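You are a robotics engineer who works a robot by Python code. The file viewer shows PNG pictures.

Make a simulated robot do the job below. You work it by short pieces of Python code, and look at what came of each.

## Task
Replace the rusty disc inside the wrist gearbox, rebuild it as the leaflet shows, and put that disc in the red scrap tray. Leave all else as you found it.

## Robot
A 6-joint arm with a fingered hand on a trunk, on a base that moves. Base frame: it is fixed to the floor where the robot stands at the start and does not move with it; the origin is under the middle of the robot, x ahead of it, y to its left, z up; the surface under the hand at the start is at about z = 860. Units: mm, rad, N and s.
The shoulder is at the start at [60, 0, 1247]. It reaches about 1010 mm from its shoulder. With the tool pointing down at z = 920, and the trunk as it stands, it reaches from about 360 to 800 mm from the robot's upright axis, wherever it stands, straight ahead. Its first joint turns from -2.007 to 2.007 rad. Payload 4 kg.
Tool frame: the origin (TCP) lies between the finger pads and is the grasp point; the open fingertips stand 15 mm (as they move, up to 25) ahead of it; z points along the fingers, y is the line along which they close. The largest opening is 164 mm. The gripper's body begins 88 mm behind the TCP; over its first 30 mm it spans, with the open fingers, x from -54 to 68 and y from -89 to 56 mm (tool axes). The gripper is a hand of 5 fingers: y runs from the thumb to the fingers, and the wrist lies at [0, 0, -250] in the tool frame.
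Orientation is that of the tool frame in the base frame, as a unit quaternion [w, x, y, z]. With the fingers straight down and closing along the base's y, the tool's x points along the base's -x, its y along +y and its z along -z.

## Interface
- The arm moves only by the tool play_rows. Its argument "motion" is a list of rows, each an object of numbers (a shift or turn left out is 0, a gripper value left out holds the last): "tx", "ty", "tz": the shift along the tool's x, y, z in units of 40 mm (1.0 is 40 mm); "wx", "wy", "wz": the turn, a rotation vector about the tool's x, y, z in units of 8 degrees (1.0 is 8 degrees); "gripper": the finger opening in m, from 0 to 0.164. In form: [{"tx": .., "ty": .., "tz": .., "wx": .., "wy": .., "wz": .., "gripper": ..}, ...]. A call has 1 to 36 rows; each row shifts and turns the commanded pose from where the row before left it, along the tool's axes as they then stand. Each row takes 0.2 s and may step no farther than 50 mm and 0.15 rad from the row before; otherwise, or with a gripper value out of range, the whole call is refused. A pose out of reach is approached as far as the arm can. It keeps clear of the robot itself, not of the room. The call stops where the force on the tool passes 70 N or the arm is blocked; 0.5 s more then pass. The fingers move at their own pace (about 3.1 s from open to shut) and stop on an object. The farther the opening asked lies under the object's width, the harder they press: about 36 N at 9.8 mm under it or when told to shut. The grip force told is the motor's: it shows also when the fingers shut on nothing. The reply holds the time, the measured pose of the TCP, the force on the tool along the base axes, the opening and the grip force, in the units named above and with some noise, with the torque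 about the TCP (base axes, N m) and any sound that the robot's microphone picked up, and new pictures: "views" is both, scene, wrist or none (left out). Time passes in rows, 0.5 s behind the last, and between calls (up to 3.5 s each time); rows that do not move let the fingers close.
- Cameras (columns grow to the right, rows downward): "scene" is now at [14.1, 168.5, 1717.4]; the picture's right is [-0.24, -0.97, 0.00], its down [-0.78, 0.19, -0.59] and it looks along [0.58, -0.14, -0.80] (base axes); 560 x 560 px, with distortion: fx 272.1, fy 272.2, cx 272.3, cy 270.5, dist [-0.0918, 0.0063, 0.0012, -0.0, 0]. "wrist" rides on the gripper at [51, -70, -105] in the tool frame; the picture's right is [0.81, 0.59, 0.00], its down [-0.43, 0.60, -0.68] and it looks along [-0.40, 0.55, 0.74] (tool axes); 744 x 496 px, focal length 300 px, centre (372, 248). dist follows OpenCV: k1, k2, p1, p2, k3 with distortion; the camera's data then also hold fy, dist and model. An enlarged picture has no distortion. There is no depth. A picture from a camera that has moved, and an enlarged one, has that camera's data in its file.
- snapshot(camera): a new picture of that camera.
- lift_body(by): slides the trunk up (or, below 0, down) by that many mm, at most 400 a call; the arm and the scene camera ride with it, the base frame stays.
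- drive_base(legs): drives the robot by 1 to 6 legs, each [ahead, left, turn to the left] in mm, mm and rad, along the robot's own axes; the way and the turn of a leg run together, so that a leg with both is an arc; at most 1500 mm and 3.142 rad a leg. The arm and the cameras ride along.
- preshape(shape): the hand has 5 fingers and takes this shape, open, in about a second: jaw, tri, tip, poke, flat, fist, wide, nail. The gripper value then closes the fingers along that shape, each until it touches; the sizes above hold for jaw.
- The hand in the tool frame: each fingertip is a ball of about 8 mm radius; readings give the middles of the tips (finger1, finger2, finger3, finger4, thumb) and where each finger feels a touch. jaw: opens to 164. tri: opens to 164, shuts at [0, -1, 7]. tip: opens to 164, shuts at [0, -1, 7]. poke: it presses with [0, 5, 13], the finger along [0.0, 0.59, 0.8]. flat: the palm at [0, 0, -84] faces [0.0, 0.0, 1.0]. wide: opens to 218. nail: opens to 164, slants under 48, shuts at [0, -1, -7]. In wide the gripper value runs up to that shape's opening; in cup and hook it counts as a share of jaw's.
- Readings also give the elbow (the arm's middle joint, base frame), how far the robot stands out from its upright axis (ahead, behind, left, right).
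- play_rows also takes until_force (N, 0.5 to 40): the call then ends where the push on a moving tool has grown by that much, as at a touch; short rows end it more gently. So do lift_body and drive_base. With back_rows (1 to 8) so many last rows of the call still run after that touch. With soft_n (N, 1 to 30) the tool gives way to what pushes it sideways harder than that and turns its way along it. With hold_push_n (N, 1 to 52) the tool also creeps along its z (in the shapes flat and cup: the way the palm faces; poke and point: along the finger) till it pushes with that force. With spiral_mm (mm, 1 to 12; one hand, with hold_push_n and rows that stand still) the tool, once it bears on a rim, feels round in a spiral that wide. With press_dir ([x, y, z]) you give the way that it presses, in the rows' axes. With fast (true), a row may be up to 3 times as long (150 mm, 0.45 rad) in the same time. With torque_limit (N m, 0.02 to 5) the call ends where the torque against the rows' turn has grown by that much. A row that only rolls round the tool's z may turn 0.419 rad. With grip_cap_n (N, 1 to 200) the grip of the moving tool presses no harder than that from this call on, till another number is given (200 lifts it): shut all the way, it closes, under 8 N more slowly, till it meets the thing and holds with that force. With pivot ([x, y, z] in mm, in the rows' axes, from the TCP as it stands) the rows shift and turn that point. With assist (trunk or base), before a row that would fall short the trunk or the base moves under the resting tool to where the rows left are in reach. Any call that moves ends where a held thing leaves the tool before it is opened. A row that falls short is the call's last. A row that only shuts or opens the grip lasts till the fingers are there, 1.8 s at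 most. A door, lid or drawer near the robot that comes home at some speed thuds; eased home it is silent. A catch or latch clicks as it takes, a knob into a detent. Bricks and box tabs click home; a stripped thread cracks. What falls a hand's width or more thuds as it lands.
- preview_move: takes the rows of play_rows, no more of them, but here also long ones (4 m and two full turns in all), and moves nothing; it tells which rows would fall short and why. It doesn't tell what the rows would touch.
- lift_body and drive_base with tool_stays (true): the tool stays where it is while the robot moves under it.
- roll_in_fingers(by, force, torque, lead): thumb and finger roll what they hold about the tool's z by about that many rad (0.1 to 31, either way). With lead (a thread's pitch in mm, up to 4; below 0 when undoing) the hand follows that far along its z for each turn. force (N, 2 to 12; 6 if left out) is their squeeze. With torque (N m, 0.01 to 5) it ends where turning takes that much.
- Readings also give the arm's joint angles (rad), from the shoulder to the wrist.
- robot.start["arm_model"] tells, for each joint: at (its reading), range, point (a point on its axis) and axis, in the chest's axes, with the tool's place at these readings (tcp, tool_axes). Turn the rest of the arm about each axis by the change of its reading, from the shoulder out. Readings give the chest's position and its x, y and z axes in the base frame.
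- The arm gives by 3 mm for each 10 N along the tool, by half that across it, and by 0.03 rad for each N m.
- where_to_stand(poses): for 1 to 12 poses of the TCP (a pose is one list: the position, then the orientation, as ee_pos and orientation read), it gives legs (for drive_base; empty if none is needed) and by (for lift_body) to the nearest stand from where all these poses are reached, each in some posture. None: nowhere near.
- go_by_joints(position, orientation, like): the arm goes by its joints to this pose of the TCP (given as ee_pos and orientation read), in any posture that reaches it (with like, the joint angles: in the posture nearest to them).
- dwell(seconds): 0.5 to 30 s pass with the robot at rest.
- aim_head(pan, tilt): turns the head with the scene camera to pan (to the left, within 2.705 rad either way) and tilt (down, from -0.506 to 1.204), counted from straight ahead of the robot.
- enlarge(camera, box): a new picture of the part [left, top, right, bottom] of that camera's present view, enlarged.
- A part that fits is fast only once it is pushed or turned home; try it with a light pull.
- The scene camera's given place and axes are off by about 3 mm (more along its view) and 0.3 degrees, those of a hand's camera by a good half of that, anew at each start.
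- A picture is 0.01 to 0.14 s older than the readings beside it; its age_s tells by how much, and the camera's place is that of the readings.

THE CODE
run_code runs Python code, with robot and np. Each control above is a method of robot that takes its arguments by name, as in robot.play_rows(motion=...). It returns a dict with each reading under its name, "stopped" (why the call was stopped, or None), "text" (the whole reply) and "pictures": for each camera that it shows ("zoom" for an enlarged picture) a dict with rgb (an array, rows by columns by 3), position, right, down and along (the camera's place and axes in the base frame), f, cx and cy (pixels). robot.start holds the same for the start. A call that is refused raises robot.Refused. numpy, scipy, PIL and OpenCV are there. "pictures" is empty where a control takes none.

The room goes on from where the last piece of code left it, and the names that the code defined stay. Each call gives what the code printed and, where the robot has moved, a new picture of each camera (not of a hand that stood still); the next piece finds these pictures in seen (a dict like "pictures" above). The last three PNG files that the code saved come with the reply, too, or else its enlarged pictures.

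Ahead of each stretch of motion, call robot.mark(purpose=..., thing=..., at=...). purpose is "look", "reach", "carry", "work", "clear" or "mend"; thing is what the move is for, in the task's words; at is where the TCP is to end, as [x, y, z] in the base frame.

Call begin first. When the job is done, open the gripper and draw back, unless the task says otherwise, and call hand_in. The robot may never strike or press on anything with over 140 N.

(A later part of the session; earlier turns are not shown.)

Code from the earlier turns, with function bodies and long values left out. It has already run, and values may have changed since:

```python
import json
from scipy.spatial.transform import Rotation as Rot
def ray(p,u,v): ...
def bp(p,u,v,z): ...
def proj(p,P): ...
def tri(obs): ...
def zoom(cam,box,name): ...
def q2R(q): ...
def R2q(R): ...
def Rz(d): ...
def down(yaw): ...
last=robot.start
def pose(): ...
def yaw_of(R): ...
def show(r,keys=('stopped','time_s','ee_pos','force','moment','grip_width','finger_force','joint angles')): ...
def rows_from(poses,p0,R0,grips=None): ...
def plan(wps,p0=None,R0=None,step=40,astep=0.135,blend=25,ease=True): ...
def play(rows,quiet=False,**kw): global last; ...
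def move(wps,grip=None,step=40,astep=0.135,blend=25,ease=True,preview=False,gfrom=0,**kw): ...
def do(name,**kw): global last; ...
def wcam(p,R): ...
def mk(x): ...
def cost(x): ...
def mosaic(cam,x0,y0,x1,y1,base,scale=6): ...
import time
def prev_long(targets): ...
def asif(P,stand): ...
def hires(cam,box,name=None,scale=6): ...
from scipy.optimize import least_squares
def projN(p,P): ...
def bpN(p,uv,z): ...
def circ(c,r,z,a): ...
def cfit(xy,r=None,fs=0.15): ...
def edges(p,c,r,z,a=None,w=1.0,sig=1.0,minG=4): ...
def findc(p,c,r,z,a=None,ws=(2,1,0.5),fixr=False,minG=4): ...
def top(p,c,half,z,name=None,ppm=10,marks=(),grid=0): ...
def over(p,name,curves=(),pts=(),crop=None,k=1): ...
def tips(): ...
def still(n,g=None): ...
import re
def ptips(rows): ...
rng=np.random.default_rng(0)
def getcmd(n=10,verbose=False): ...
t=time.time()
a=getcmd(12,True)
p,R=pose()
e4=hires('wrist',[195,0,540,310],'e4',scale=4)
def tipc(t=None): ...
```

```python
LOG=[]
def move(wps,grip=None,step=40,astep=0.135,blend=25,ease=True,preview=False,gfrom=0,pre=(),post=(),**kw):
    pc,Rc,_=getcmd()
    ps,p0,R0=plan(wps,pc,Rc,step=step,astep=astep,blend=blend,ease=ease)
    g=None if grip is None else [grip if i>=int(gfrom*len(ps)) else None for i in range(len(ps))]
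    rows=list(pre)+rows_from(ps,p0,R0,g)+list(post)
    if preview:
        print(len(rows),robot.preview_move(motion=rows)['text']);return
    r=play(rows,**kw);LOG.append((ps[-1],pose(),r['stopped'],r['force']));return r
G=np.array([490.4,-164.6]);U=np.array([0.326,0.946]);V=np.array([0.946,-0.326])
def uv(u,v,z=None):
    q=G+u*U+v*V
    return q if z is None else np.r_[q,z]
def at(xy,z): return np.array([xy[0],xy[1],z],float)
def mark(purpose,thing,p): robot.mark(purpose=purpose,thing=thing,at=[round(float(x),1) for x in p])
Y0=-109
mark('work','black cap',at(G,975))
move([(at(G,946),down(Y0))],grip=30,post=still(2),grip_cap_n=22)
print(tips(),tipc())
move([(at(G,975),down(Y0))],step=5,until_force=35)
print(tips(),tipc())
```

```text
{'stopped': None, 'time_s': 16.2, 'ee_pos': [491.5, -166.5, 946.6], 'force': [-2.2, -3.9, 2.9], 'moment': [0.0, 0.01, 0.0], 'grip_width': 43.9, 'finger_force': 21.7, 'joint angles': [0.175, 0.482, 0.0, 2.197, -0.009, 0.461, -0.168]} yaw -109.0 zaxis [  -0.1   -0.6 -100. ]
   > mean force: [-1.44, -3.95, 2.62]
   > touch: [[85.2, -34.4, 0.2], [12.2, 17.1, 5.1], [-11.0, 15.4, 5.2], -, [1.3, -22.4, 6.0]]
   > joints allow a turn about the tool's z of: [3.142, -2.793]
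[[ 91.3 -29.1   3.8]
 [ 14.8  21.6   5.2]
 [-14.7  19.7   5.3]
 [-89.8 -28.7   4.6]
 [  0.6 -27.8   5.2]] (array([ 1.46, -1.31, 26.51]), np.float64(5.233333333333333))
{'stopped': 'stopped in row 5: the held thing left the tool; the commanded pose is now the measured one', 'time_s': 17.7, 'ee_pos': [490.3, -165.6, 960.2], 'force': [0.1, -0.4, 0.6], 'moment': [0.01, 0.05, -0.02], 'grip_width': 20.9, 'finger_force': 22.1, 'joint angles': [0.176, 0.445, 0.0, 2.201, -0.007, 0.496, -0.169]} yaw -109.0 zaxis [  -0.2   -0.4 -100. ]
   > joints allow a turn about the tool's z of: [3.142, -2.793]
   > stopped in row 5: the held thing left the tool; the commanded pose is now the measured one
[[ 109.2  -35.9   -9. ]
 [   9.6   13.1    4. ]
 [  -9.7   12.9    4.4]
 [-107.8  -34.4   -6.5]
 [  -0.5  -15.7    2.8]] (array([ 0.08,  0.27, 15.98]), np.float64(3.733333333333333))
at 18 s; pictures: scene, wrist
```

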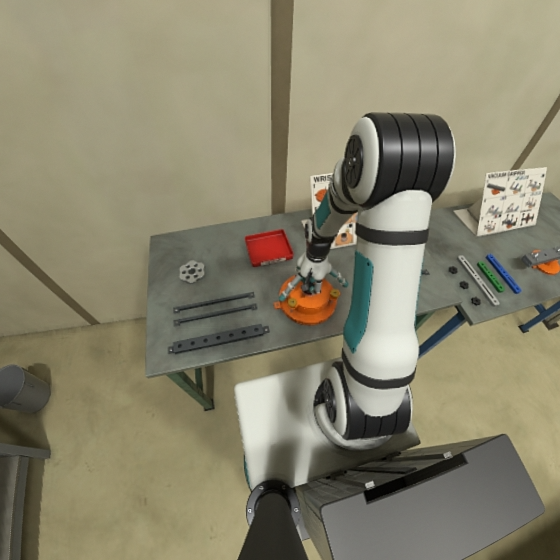

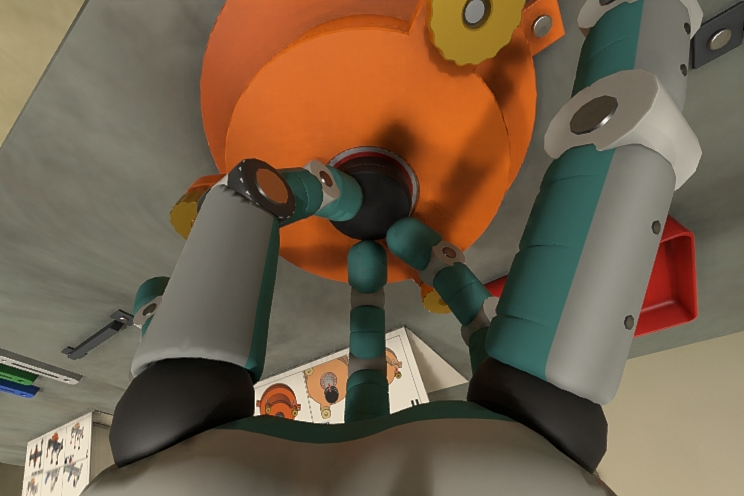

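```python
e5=hires('wrist',[300,125,445,265],'e5',scale=6)
zoom('scene',[285,262,335,312],'e6')
p,R=pose()
print(last['text'])
x3,uv3,q=findc(e5,(490,-167.5),27.5,928,ws=(1.5,1,0.5),minG=2);print('hole',x3,q)
```

```text
time_s: 17.7
ee_pos: [490.3, -165.6, 960.2]
orientation: [0.001, 0.814, 0.581, -0.002]
force: [0.1, -0.4, 0.6]
moment: [0.01, 0.05, -0.02]
grip_width: 20.9
finger_force: 22.1
shape: tip
fingertips: [[109.2, -35.9, -9.0], [9.6, 13.1, 4.0], [-9.7, 12.9, 4.4], [-107.8, -34.4, -6.5], [-0.5, -15.7, 2.8]]
joint angles: [0.176, 0.445, 0.0, 2.201, -0.007, 0.496, -0.169]
elbow: [292.1, -54.5, 1549.3]
joints allow a turn about the tool's z of: [3.142, -2.793]
trunk travel left (down, up): [-775.0, 215.0]
robot x, y, heading: [74.7, 55.5, -0.335]
stands out: [525.0, 335.0, 308.0, 311.0]
chest position: [73.1, 55.9, 1245.8]
chest axes: [[0.9451, -0.3267, -0.0015], [0.3267, 0.9451, -0.0005], [0.0016, 0.0, 1.0]]
head pan, tilt: [-0.241, 0.934]
stopped in row 5: the held thing left the tool; the commanded pose is now the measured one
hole [ 490.   -167.88   27.5 ] (67, 75, 0.088)
at 18 s; pictures: e5.png, e6.png
```

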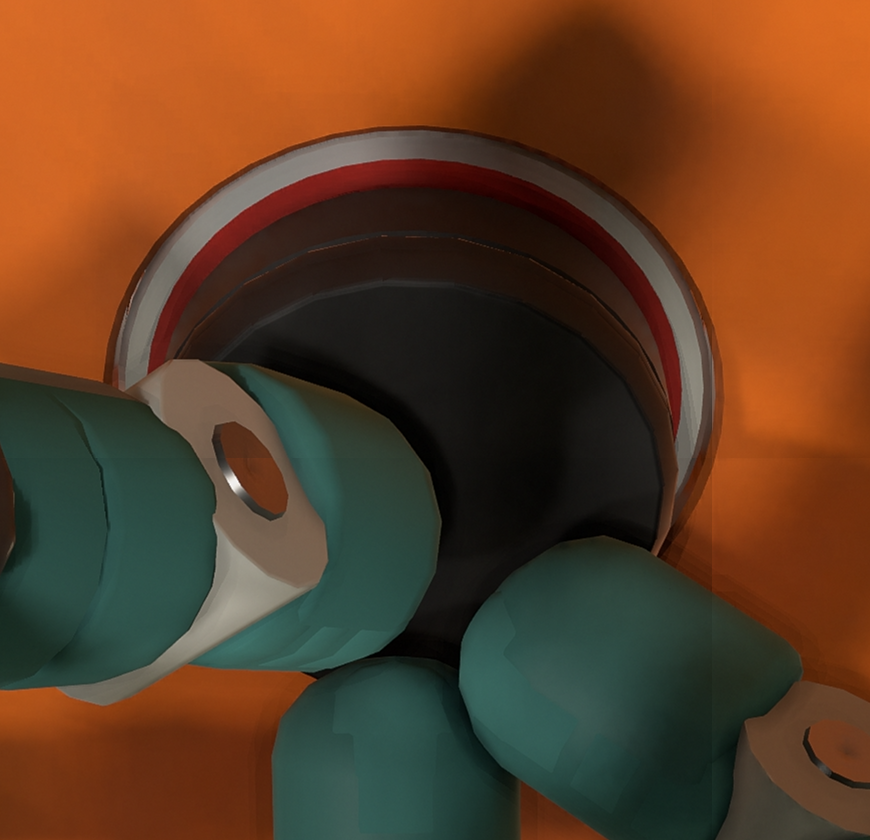

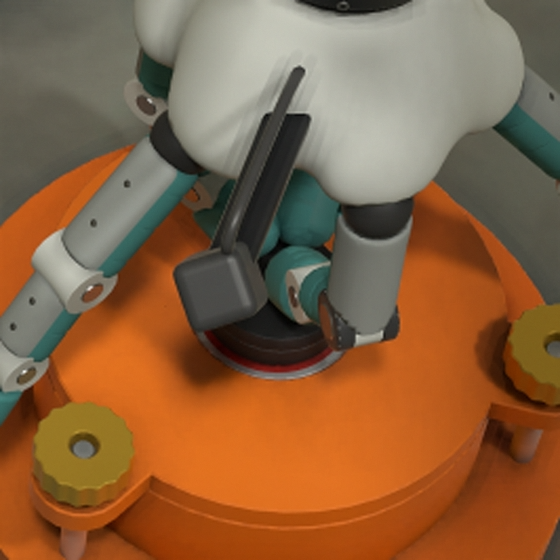

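```python
mark('mend','black cap',at(G,943))
move([(at(G,964),down(-60))],grip=58,grip_cap_n=200,astep=0.2 if False else 0.135)
print(tips())
e7=hires('wrist',[195,0,540,310],'e7',scale=4)
p,R=pose()
x3,uv3,q=findc(e7,(487,-166),72.9,928,ws=(3,2,1,0.5),minG=2);print('cover',x3,q,R.T@(np.r_[x3[:2],928]-p))
move([(at(G,938),down(-60))],step=4,until_force=3,post=still(2))
print(tips())
```

```text
{'stopped': None, 'time_s': 20.2, 'ee_pos': [489.3, -164.8, 963.9], 'force': [-0.2, 0.0, 0.5], 'moment': [-0.01, -0.02, -0.02], 'grip_width': 59.8, 'finger_force': 0.1, 'joint angles': [0.178, 0.435, 0.0, 2.206, 0.005, 0.499, -1.042]} yaw -59.9 zaxis [   0.1    0.2 -100. ]
   > joints allow a turn about the tool's z of: [4.014, -1.92]
[[ 112.4  -36.4  -11. ]
 [  21.7   29.4    5.7]
 [ -21.8   30.8    6.1]
 [-112.9  -37.8  -11.2]
 [  -0.5  -37.     5.6]]
cover [ 491.28 -167.03   73.76] (33, 43, 0.181) [-2.95  0.53 35.9 ]
{'stopped': "stopped in row 7: the force on the tool changed by as much as was asked; the commanded pose now lies on the row's line, as far along as the tool got", 'time_s': 22.2, 'ee_pos': [490.7, -165.4, 945.2], 'force': [-0.2, 0.3, -0.5], 'moment': [0.0, -0.01, -0.01], 'grip_width': 55.5, 'finger_force': 8.0, 'joint angles': [0.18, 0.483, 0.0, 2.197, 0.005, 0.461, -1.04]} yaw -59.9 zaxis [  -0.2    0.1 -100. ]
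   > joints allow a turn about the tool's z of: [4.014, -1.92]
   > stopped in row 7: the force on the tool changed by as much as was asked; the commanded pose now lies on the row's line, as far along as the tool got
[[ 107.5  -35.6   -7.4]
 [  17.    24.5    3.8]
 [ -18.2   24.6    5.9]
 [-108.   -35.7   -6.9]
 [   0.2  -29.8    3.8]]
at 22 s; pictures: scene, wrist, e7.png
```

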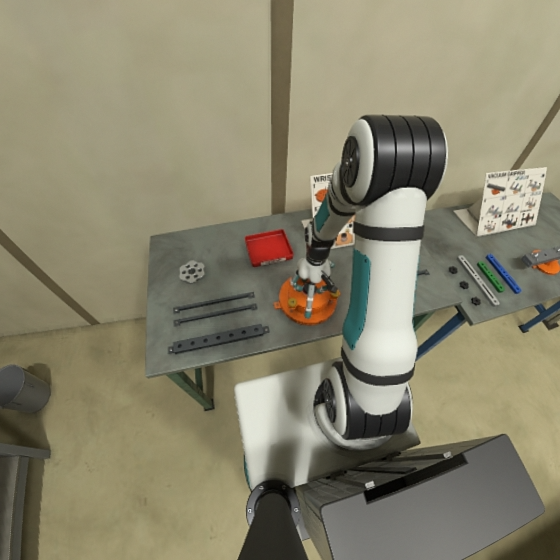

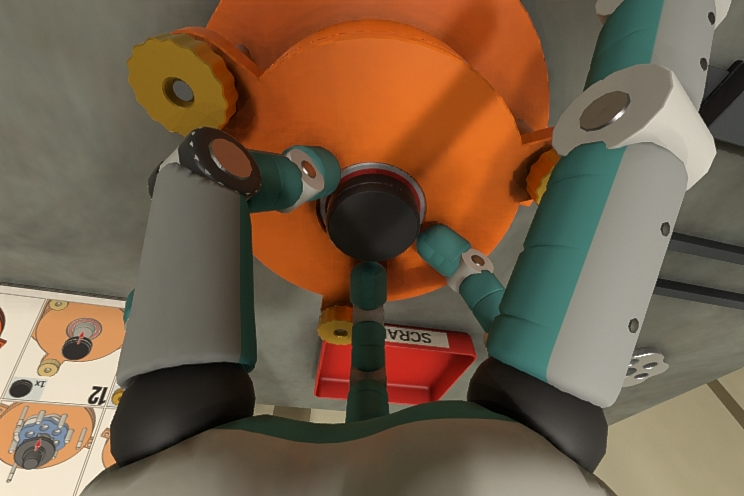

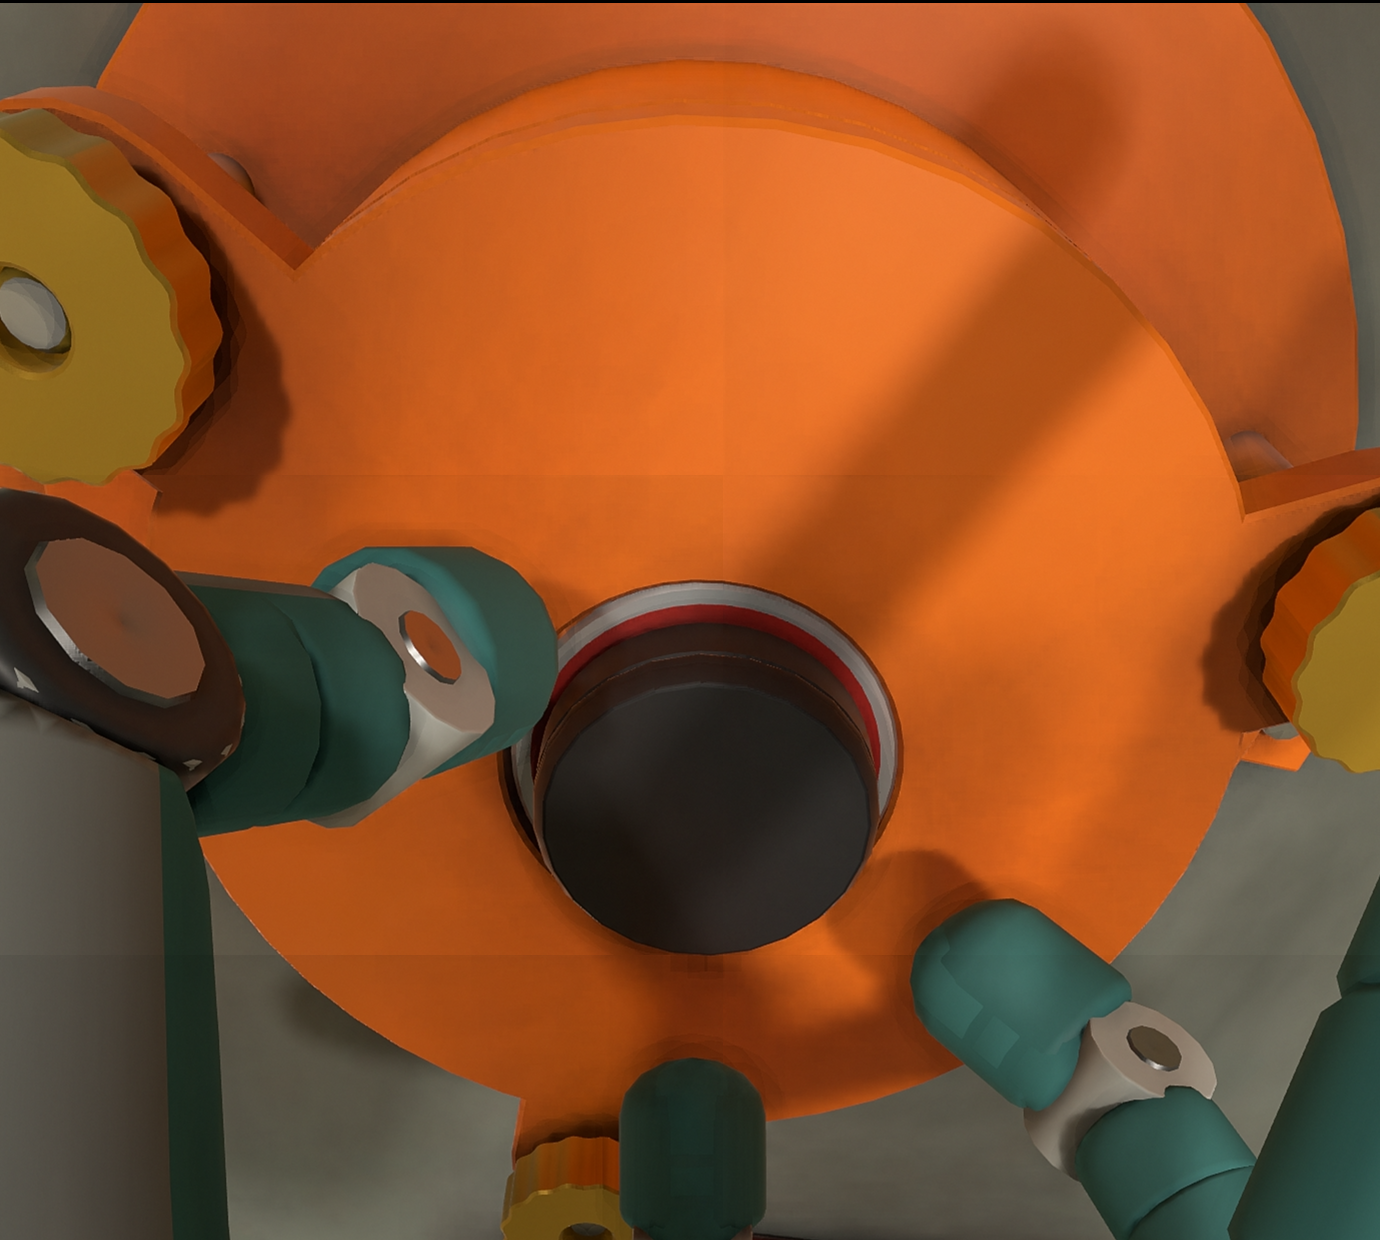

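```python
mark('work','black cap',at(G,975))
play([{'gripper':0.0},{},{}],grip_cap_n=200)
print(tips(),tipc())
print(getcmd(verbose=True)[2])
play([{'tz':-1.5/40},{'tz':-1.5/40},{},{}])
print(tips(),tipc())
e8=hires('wrist',[300,135,445,275],'e8',scale=6)
```

```text
{'stopped': None, 'time_s': 23.2, 'ee_pos': [490.7, -165.1, 946.0], 'force': [-1.4, 0.3, 0.6], 'moment': [0.01, -0.03, -0.06], 'grip_width': 49.2, 'finger_force': 36.2, 'joint angles': [0.178, 0.482, 0.0, 2.199, 0.005, 0.461, -1.038]} yaw -60.0 zaxis [   0.1    0.2 -100. ]
   > mean force: [-1.4, 0.01, 0.23]
   > touch: [-, [13.9, 18.1, 5.3], [-11.8, 16.3, 4.4], -, [-0.8, -22.7, 4.0]]
   > joints allow a turn about the tool's z of: [4.014, -1.92]
[[ 93.5 -30.6   3.4]
 [ 15.   22.7   4.1]
 [-14.8  19.6   3.4]
 [-91.2 -29.9   3. ]
 [ -0.8 -25.7   3.3]] (array([ 2.29,  0.07, 25.95]), np.float64(3.6))
cmd [ 490.42 -164.82  945.59] yaw -59.98 z [  -0.03    0.03 -100.  ] rms 0.27 10
[[ 93.07 -29.97   3.97]
 [ 15.05  23.06   3.98]
 [-15.09  20.03   2.96]
 [-91.02 -28.97   3.81]
 [  0.01 -25.9    2.92]]
{'stopped': None, 'time_s': 24.4, 'ee_pos': [490.6, -164.4, 952.5], 'force': [0.1, 0.2, 7.8], 'moment': [0.0, 0.1, -0.09], 'grip_width': 46.1, 'finger_force': 36.3, 'joint angles': [0.178, 0.469, 0.0, 2.197, 0.0, 0.475, -1.031]} yaw -60.0 zaxis [  -0.2    0.1 -100. ]
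   > mean force: [0.04, 0.88, 7.83]
   > touch: [-, [13.6, 17.2, 8.8], [-11.1, 15.5, 10.5], -, [-0.3, -20.5, 9.1]]
   > joints allow a turn about the tool's z of: [4.014, -1.92]
[[ 91.5 -28.6   4.3]
 [ 14.8  21.1   4.7]
 [-12.5  18.3   2.7]
 [-88.6 -29.4   4.8]
 [ -0.2 -21.3   0.8]] (array([ 3.03,  1.41, 22.94]), np.float64(2.733333333333334))
at 24 s; pictures: scene, wrist, e8.png
```

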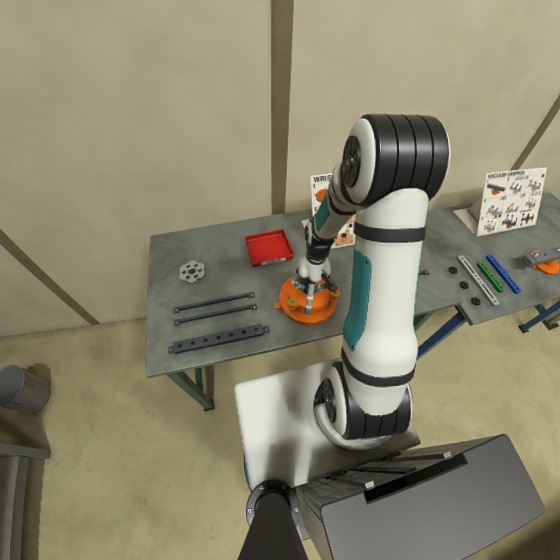

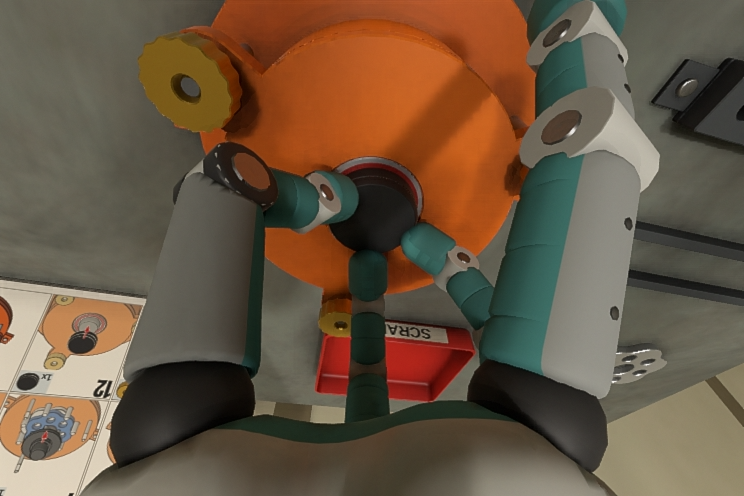

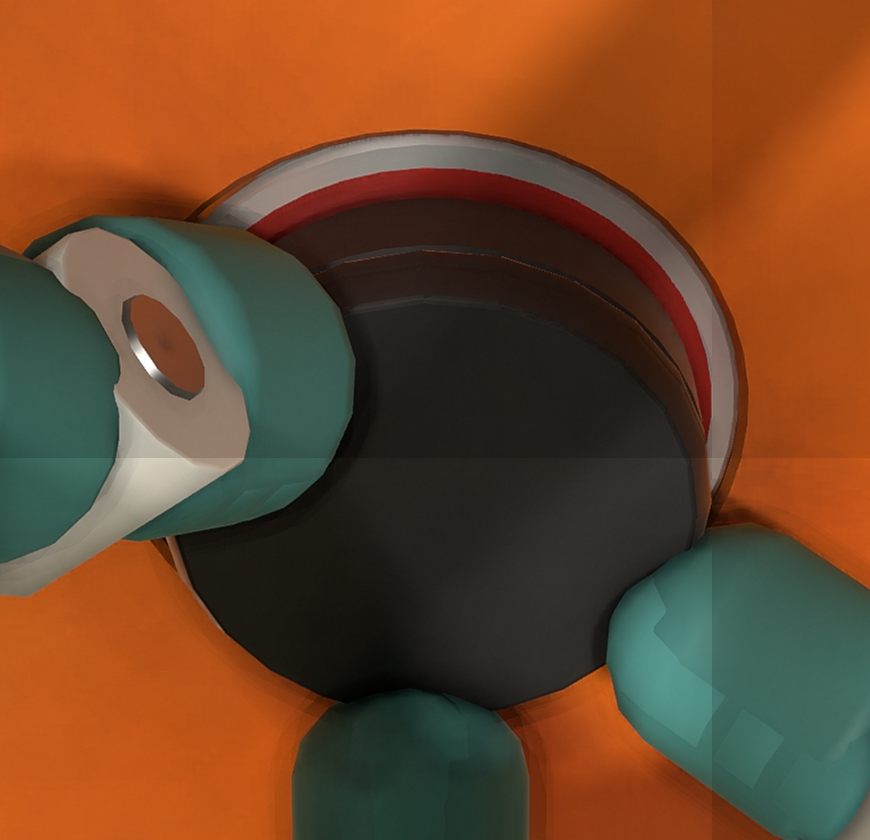

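```python
mark('mend','black cap',at(G,942))
play([{'gripper':0.056},{}],grip_cap_n=10)
print(tips())
move([(at(G,944.5),down(-60))],step=6)
print(tips())
play(still(4),hold_push_n=4)
print(tips())
```

```text
{'stopped': None, 'time_s': 26.3, 'ee_pos': [490.5, -164.5, 952.3], 'force': [-0.4, 0.6, 0.3], 'moment': [-0.02, 0.0, 0.0], 'grip_width': 55.6, 'finger_force': 0.0, 'joint angles': [0.176, 0.468, 0.0, 2.199, -0.002, 0.475, -1.03]} yaw -60.0 zaxis [  -0.4    0.  -100. ]
   > mean force: [0.54, 0.28, 0.31]
   > joints allow a turn about the tool's z of: [4.014, -1.92]
[[ 111.4  -36.1   -9.6]
 [  22.1   29.3    7.3]
 [ -23.    29.     7.4]
 [-113.   -36.6  -11.2]
 [  -0.5  -36.3    7.5]]
{'stopped': None, 'time_s': 27.0, 'ee_pos': [490.2, -164.7, 945.8], 'force': [-0.3, 0.1, 4.5], 'moment': [0.1, -0.1, 0.0], 'grip_width': 55.7, 'finger_force': 0.0, 'joint angles': [0.176, 0.482, 0.0, 2.197, 0.002, 0.463, -1.033]} yaw -60.0 zaxis [  -0.1    0.3 -100. ]
   > touch: [-, [18.6, 28.8, 16.3], [-19.8, 28.3, 16.3], -, -]
   > joints allow a turn about the tool's z of: [4.014, -1.92]
[[ 111.4  -36.1   -9.6]
 [  22.1   29.3    7.3]
 [ -20.4   29.5    6.7]
 [-113.   -36.6  -11.2]
 [  -0.5  -36.3    7.5]]
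{'stopped': None, 'time_s': 28.0, 'ee_pos': [490.5, -165.2, 945.5], 'force': [0.6, 0.2, 5.1], 'moment': [0.06, -0.05, -0.01], 'grip_width': 55.9, 'finger_force': 0.1, 'joint angles': [0.176, 0.483, 0.0, 2.196, 0.002, 0.463, -1.033]} yaw -60.0 zaxis [   0.    0. -100.]
   > mean force: [0.02, 0.38, 4.01]
   > touch: [-, [20.1, 27.1, 15.9], [-20.4, 28.1, 15.8], -, [0.8, -38.3, 16.0]]
   > joints allow a turn about the tool's z of: [4.014, -1.92]
[[ 111.4  -36.1   -9.6]
 [  20.7   28.5    6.6]
 [ -21.6   29.6    5.9]
 [-113.   -36.6  -11.2]
 [  -0.5  -36.3    7.5]]
at 28 s; pictures: scene, wrist
```

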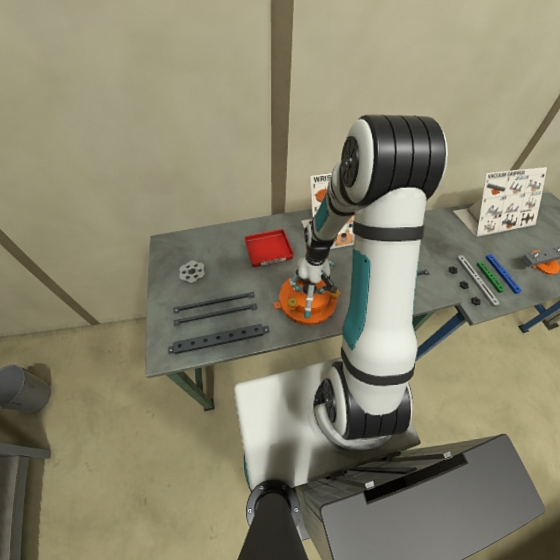

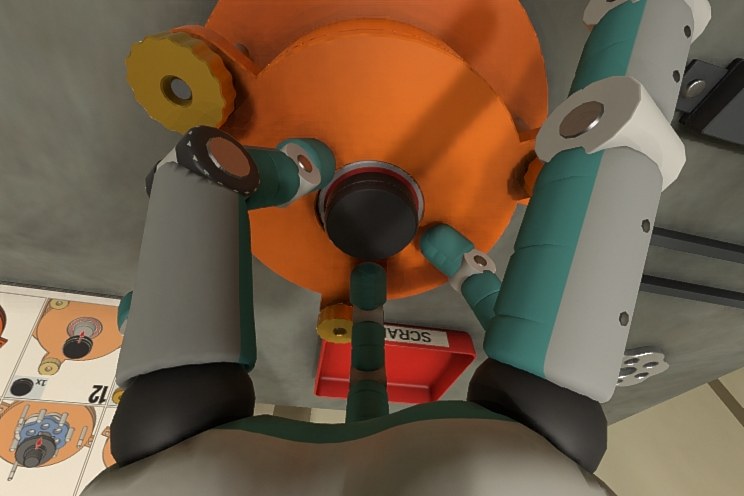

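```python
play([{'gripper':0.0},{},{},{},{}],grip_cap_n=12,hold_push_n=4)
print(tips(),tipc())
mark('work','black cap',at(G,975))
play([{'tz':-1.5/40},{'tz':-1.5/40},{'tz':-1/40},{},{}])
print(tips(),tipc())
e8=hires('wrist',[300,135,445,275],'e8',scale=6)
```

```text
{'stopped': None, 'time_s': 29.5, 'ee_pos': [490.6, -164.9, 944.4], 'force': [-0.1, 0.8, 0.3], 'moment': [0.02, -0.04, 0.0], 'grip_width': 39.1, 'finger_force': 9.6, 'joint angles': [0.176, 0.485, 0.0, 2.196, -0.002, 0.464, -1.03]} yaw -60.0 zaxis [  -0.4    0.  -100. ]
   > mean force: [0.16, 0.35, 3.4]
   > touch: [-, [12.9, 18.3, 5.9], [-11.6, 15.6, 6.1], -, [0.0, -22.4, 6.2]]
   > joints allow a turn about the tool's z of: [4.014, -1.92]
[[ 107.   -34.5   -5.2]
 [  15.5   22.1    6.7]
 [ -12.8   17.6    5.3]
 [-110.   -35.5   -8.5]
 [  -0.2  -25.8    5.3]] (array([ 4.64, -0.86, 25.4 ]), np.float64(5.766666666666667))
{'stopped': None, 'time_s': 30.7, 'ee_pos': [490.1, -165.4, 946.6], 'force': [1.1, 0.3, -6.1], 'moment': [-0.01, -0.01, 0.01], 'grip_width': 38.3, 'finger_force': 11.9, 'joint angles': [0.176, 0.478, 0.0, 2.199, -0.002, 0.466, -1.03]} yaw -60.0 zaxis [  -0.4    0.  -100. ]
   > mean force: [0.65, -0.38, -5.54]
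   > touch: [-, [13.3, 17.9, 6.7], [-11.3, 14.7, 5.4], -, [0.1, -22.2, 5.3]]
   > joints allow a turn about the tool's z of: [4.014, -1.92]
[[ 99.5 -33.4  -0.5]
 [ 15.2  20.4   5.8]
 [-12.8  17.6   5.3]
 [-90.7 -29.    4.9]
 [  0.1 -26.9   6. ]] (array([ 3.29, -1.86, 25.25]), np.float64(5.7))
at 31 s; pictures: scene, wrist, e8.png
```

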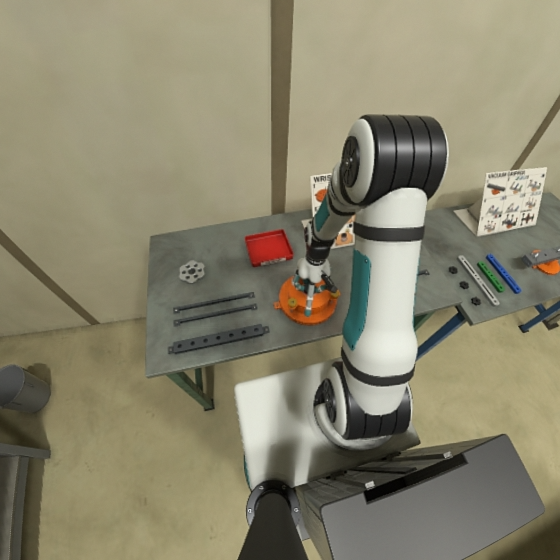

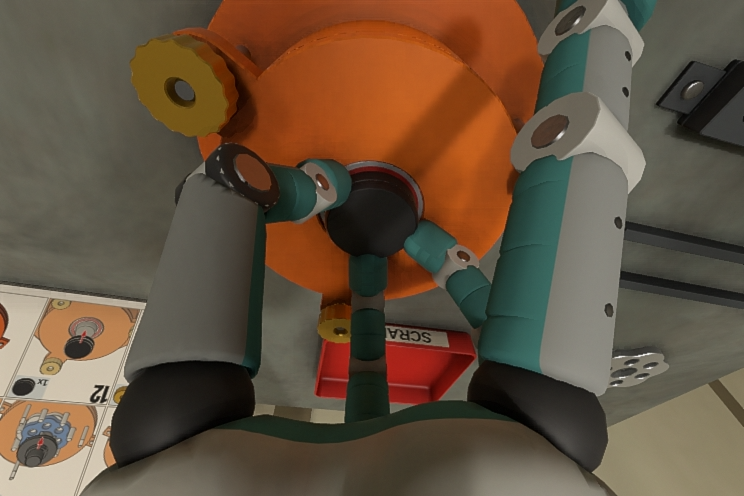

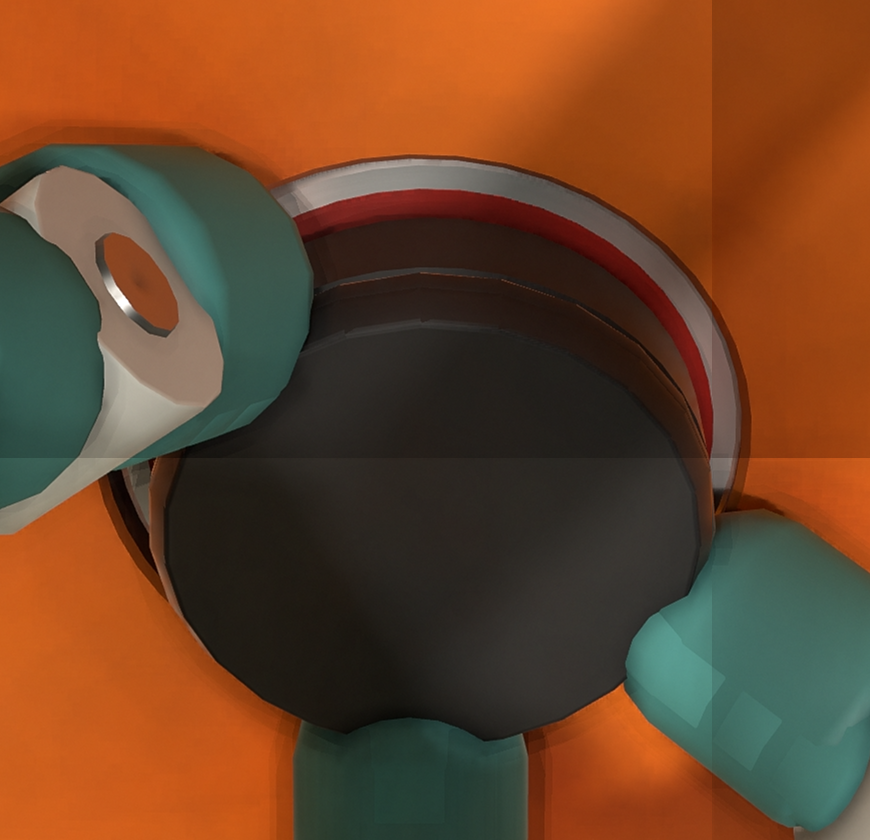

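```python
play([{'tz':-1.0/40},{'tz':-1.0/40},{'tz':-0.5/40},{},{}],grip_cap_n=15)
print(tips(),tipc())
e8=hires('wrist',[300,135,445,275],'e8',scale=6)
```

```text
{'stopped': None, 'time_s': 31.8, 'ee_pos': [489.7, -164.2, 950.4], 'force': [0.1, -0.3, -6.7], 'moment': [-0.02, -0.05, 0.0], 'grip_width': 37.4, 'finger_force': 14.5, 'joint angles': [0.176, 0.471, 0.0, 2.201, -0.002, 0.471, -1.028]} yaw -60.0 zaxis [  -0.4    0.  -100. ]
   > mean force: [0.27, -0.47, -6.93]
   > touch: [-, [13.3, 18.5, 6.0], [-11.5, 15.1, 5.4], -, [0.1, -21.5, 6.3]]
   > joints allow a turn about the tool's z of: [4.014, -1.92]
[[ 99.5 -33.4  -0.5]
 [ 15.2  20.4   5.8]
 [-12.8  17.6   5.3]
 [-89.3 -29.    4.6]
 [  0.1 -26.9   6. ]] (array([ 3.29, -1.86, 25.25]), np.float64(5.7))
at 32 s; pictures: scene, wrist, e8.png
```

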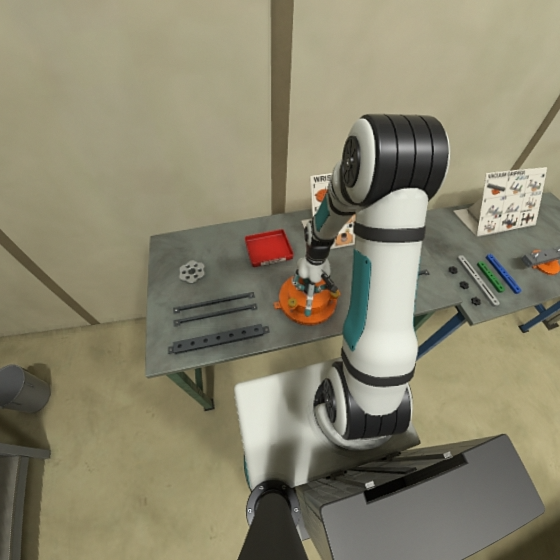

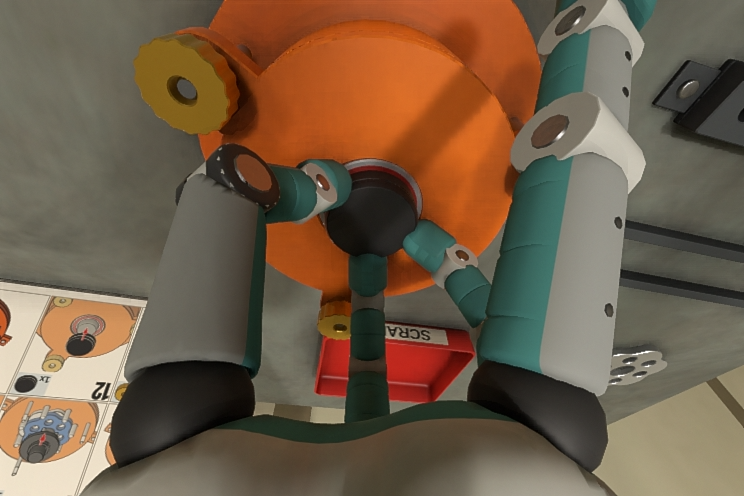

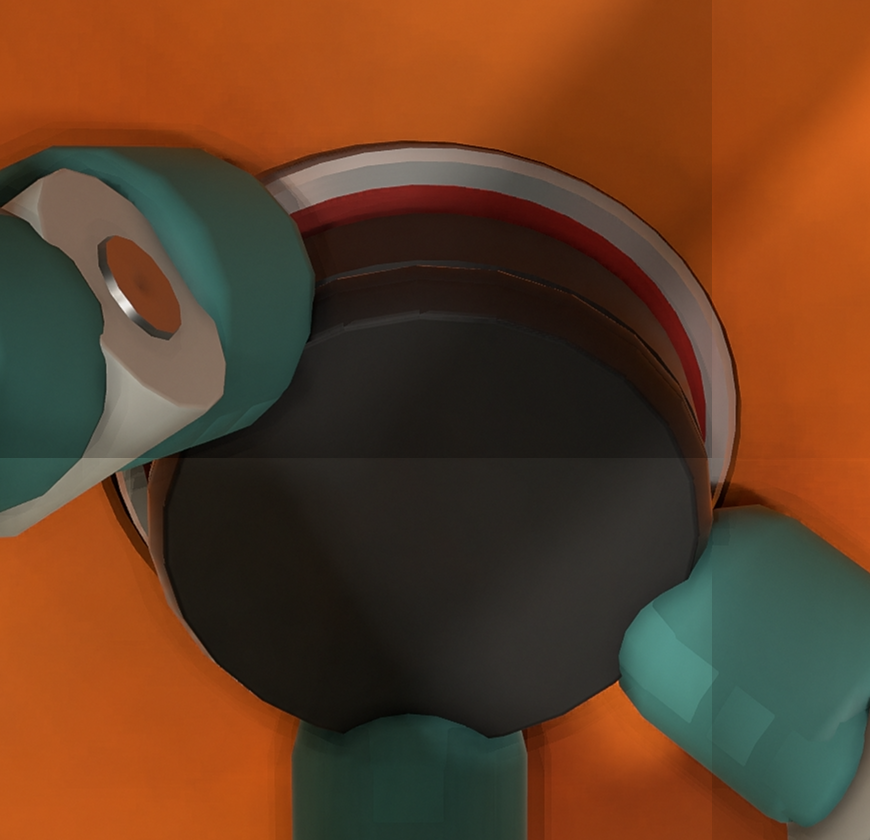

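```python
play([{'tz':-1.0/40},{'tz':-1.0/40},{'tz':-1.0/40},{},{}])
print(tips(),tipc())
e9=hires('wrist',[300,135,445,275],'e9',scale=6)
zoom('scene',[285,262,335,312],'e6')
```

```text
{'stopped': None, 'time_s': 33.0, 'ee_pos': [488.7, -163.5, 955.3], 'force': [0.0, -0.7, -7.4], 'moment': [-0.02, -0.03, 0.0], 'grip_width': 37.4, 'finger_force': 15.0, 'joint angles': [0.175, 0.457, 0.0, 2.203, -0.002, 0.482, -1.026]} yaw -60.0 zaxis [  -0.3   -0.1 -100. ]
   > mean force: [0.07, 0.49, -7.01]
   > touch: [-, [12.7, 17.5, 7.1], [-11.1, 15.9, 5.9], -, [0.3, -21.3, 6.4]]
   > joints allow a turn about the tool's z of: [4.014, -1.92]
[[ 99.5 -33.4  -0.5]
 [ 15.2  20.4   5.8]
 [-12.8  17.6   5.3]
 [-89.3 -29.    4.6]
 [  0.1 -26.9   6. ]] (array([ 3.29, -1.86, 25.25]), np.float64(5.7))
at 33 s; pictures: scene, wrist, e9.png, e6.png
```

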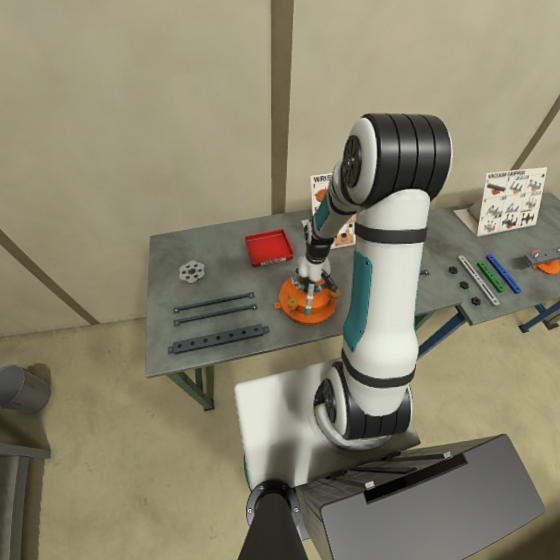

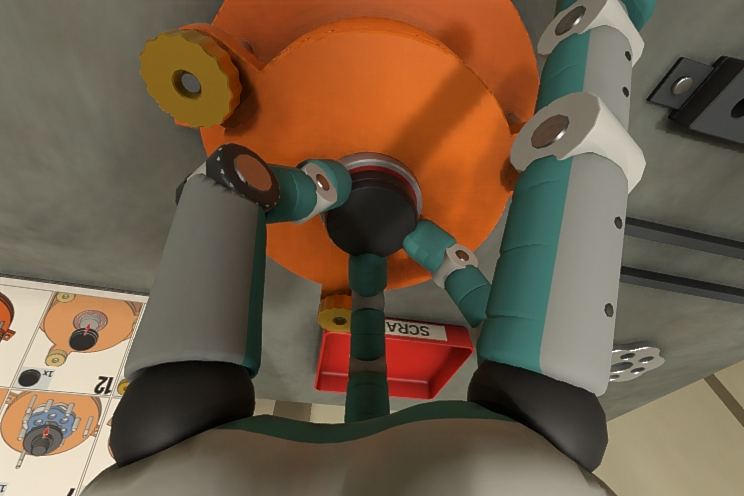

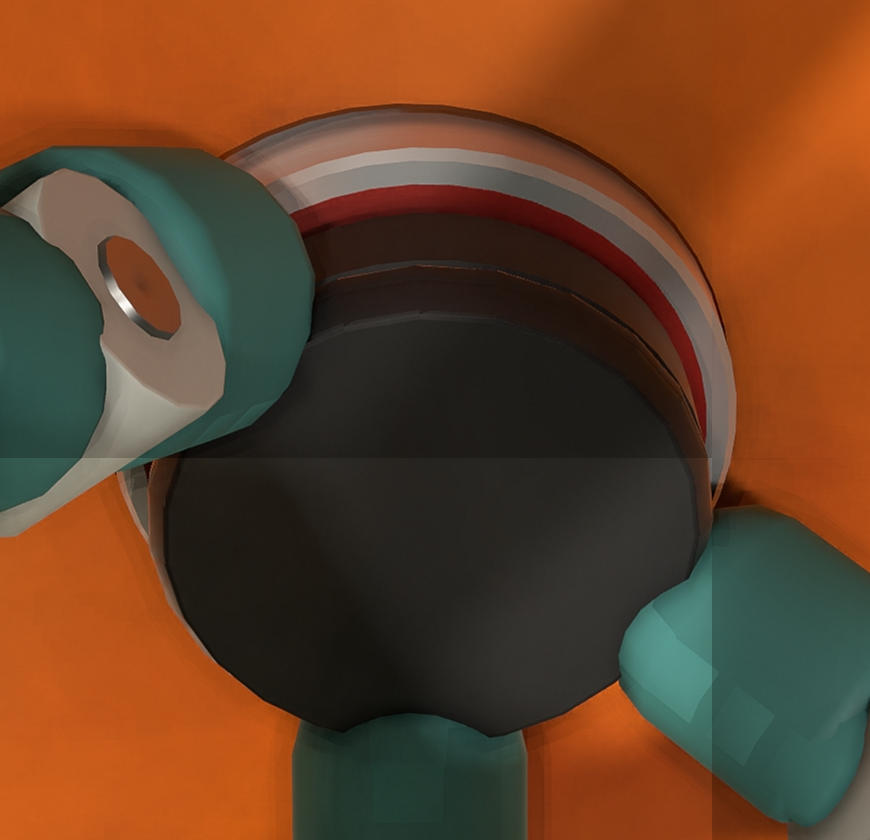

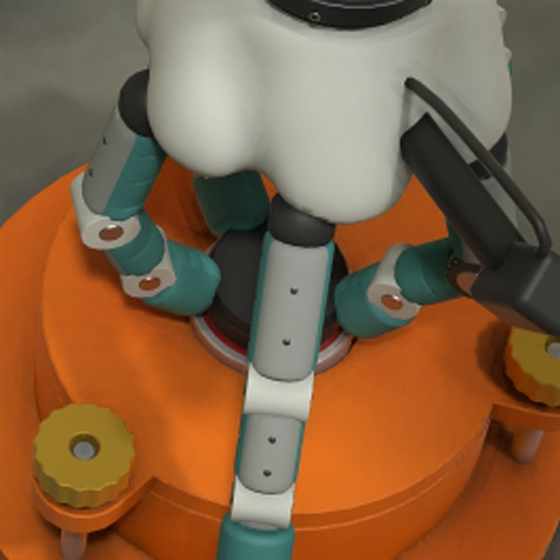

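```python
getcmd(verbose=True)
play([{'tz':-1.0/40},{'tz':-1.0/40},{'tz':-1.0/40},{},{}],grip_cap_n=17)
print(tips(),tipc())
e9=hires('wrist',[300,135,445,275],'e9',scale=6)
getcmd(verbose=True)
```

```text
cmd [ 490.3  -164.28  954.71] yaw -59.97 z [  -0.22   -0.26 -100.  ] rms 0.25 10
{'stopped': None, 'time_s': 34.1, 'ee_pos': [491.2, -164.2, 956.7], 'force': [1.3, -0.6, -7.2], 'moment': [-0.02, 0.02, -0.05], 'grip_width': 36.4, 'finger_force': 16.4, 'joint angles': [0.175, 0.452, 0.0, 2.203, -0.002, 0.487, -1.028]} yaw -60.0 zaxis [  -0.4    0.  -100. ]
   > mean force: [0.49, -0.36, -7.08]
   > touch: [-, [14.4, 17.1, 6.0], [-11.4, 15.4, 5.8], -, [-0.4, -23.9, 6.5]]
   > joints allow a turn about the tool's z of: [4.014, -1.92]
[[ 99.5 -33.4  -0.5]
 [ 14.4  19.9   5.5]
 [-11.8  16.8   5.4]
 [-89.3 -29.    4.6]
 [  0.1 -26.9   6. ]] (array([ 3.76, -2.43, 24.74]), np.float64(5.633333333333333))
cmd [ 490.29 -164.25  957.79] yaw -60.02 z [  -0.11   -0.21 -100.  ] rms 0.28 10
at 34 s; pictures: scene, wrist, e9.png
```

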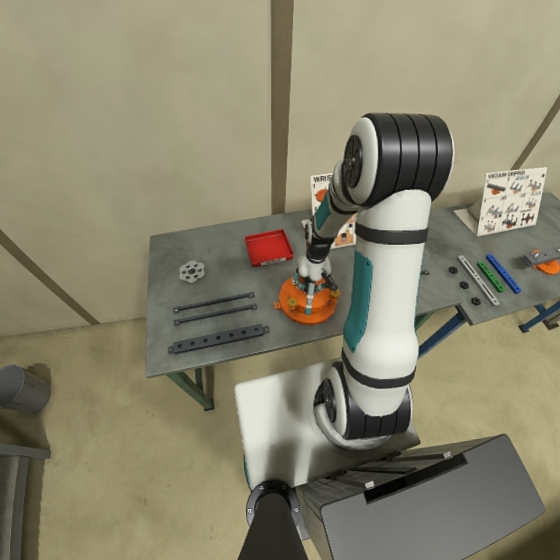

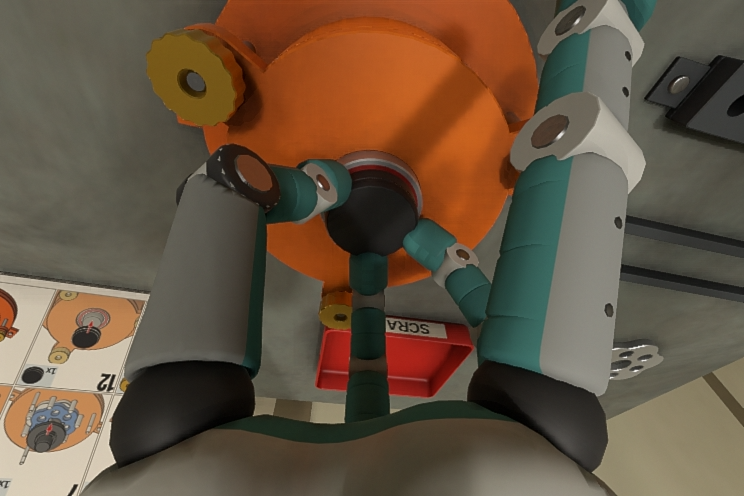

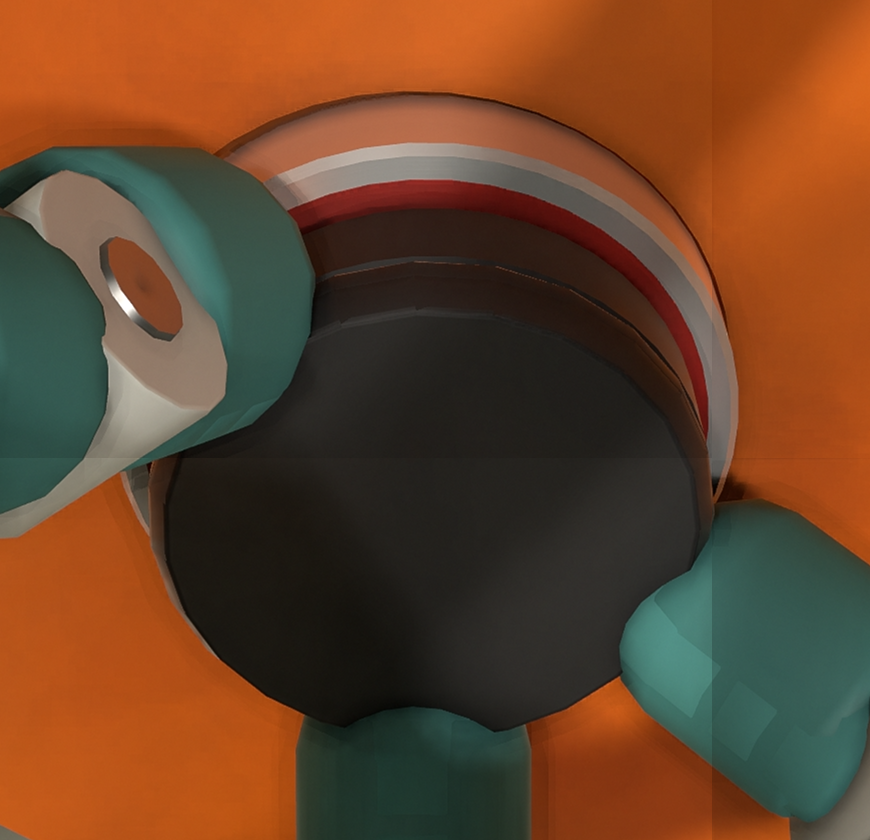

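```python
play([{'tz':-1.0/40}]*4+[{},{}])
print(tips(),tipc())
e9=hires('wrist',[300,135,445,275],'e9',scale=6)
zoom('scene',[285,262,335,312],'e6')
```

```text
{'stopped': None, 'time_s': 35.3, 'ee_pos': [490.5, -165.0, 962.8], 'force': [0.0, 0.1, 0.5], 'moment': [-0.01, -0.02, 0.0], 'grip_width': 36.6, 'finger_force': 16.9, 'joint angles': [0.176, 0.438, 0.0, 2.203, -0.002, 0.503, -1.03]} yaw -60.0 zaxis [  -0.4    0.  -100. ]
   > mean force: [0.05, 0.26, 0.35]
   > touch: [-, [14.3, 17.6, 7.4], [-11.1, 14.9, 5.4], -, [0.1, -21.8, 5.9]]
   > joints allow a turn about the tool's z of: [4.014, -1.92]
   > heard: pop
[[ 99.5 -33.4  -0.5]
 [ 14.8  21.4   5.1]
 [-12.2  16.7   6.5]
 [-89.3 -29.    4.6]
 [  0.1 -26.9   6. ]] (array([ 4.96, -1.99, 25.38]), np.float64(5.866666666666667))
at 35 s; pictures: scene, wrist, e9.png, e6.png
```

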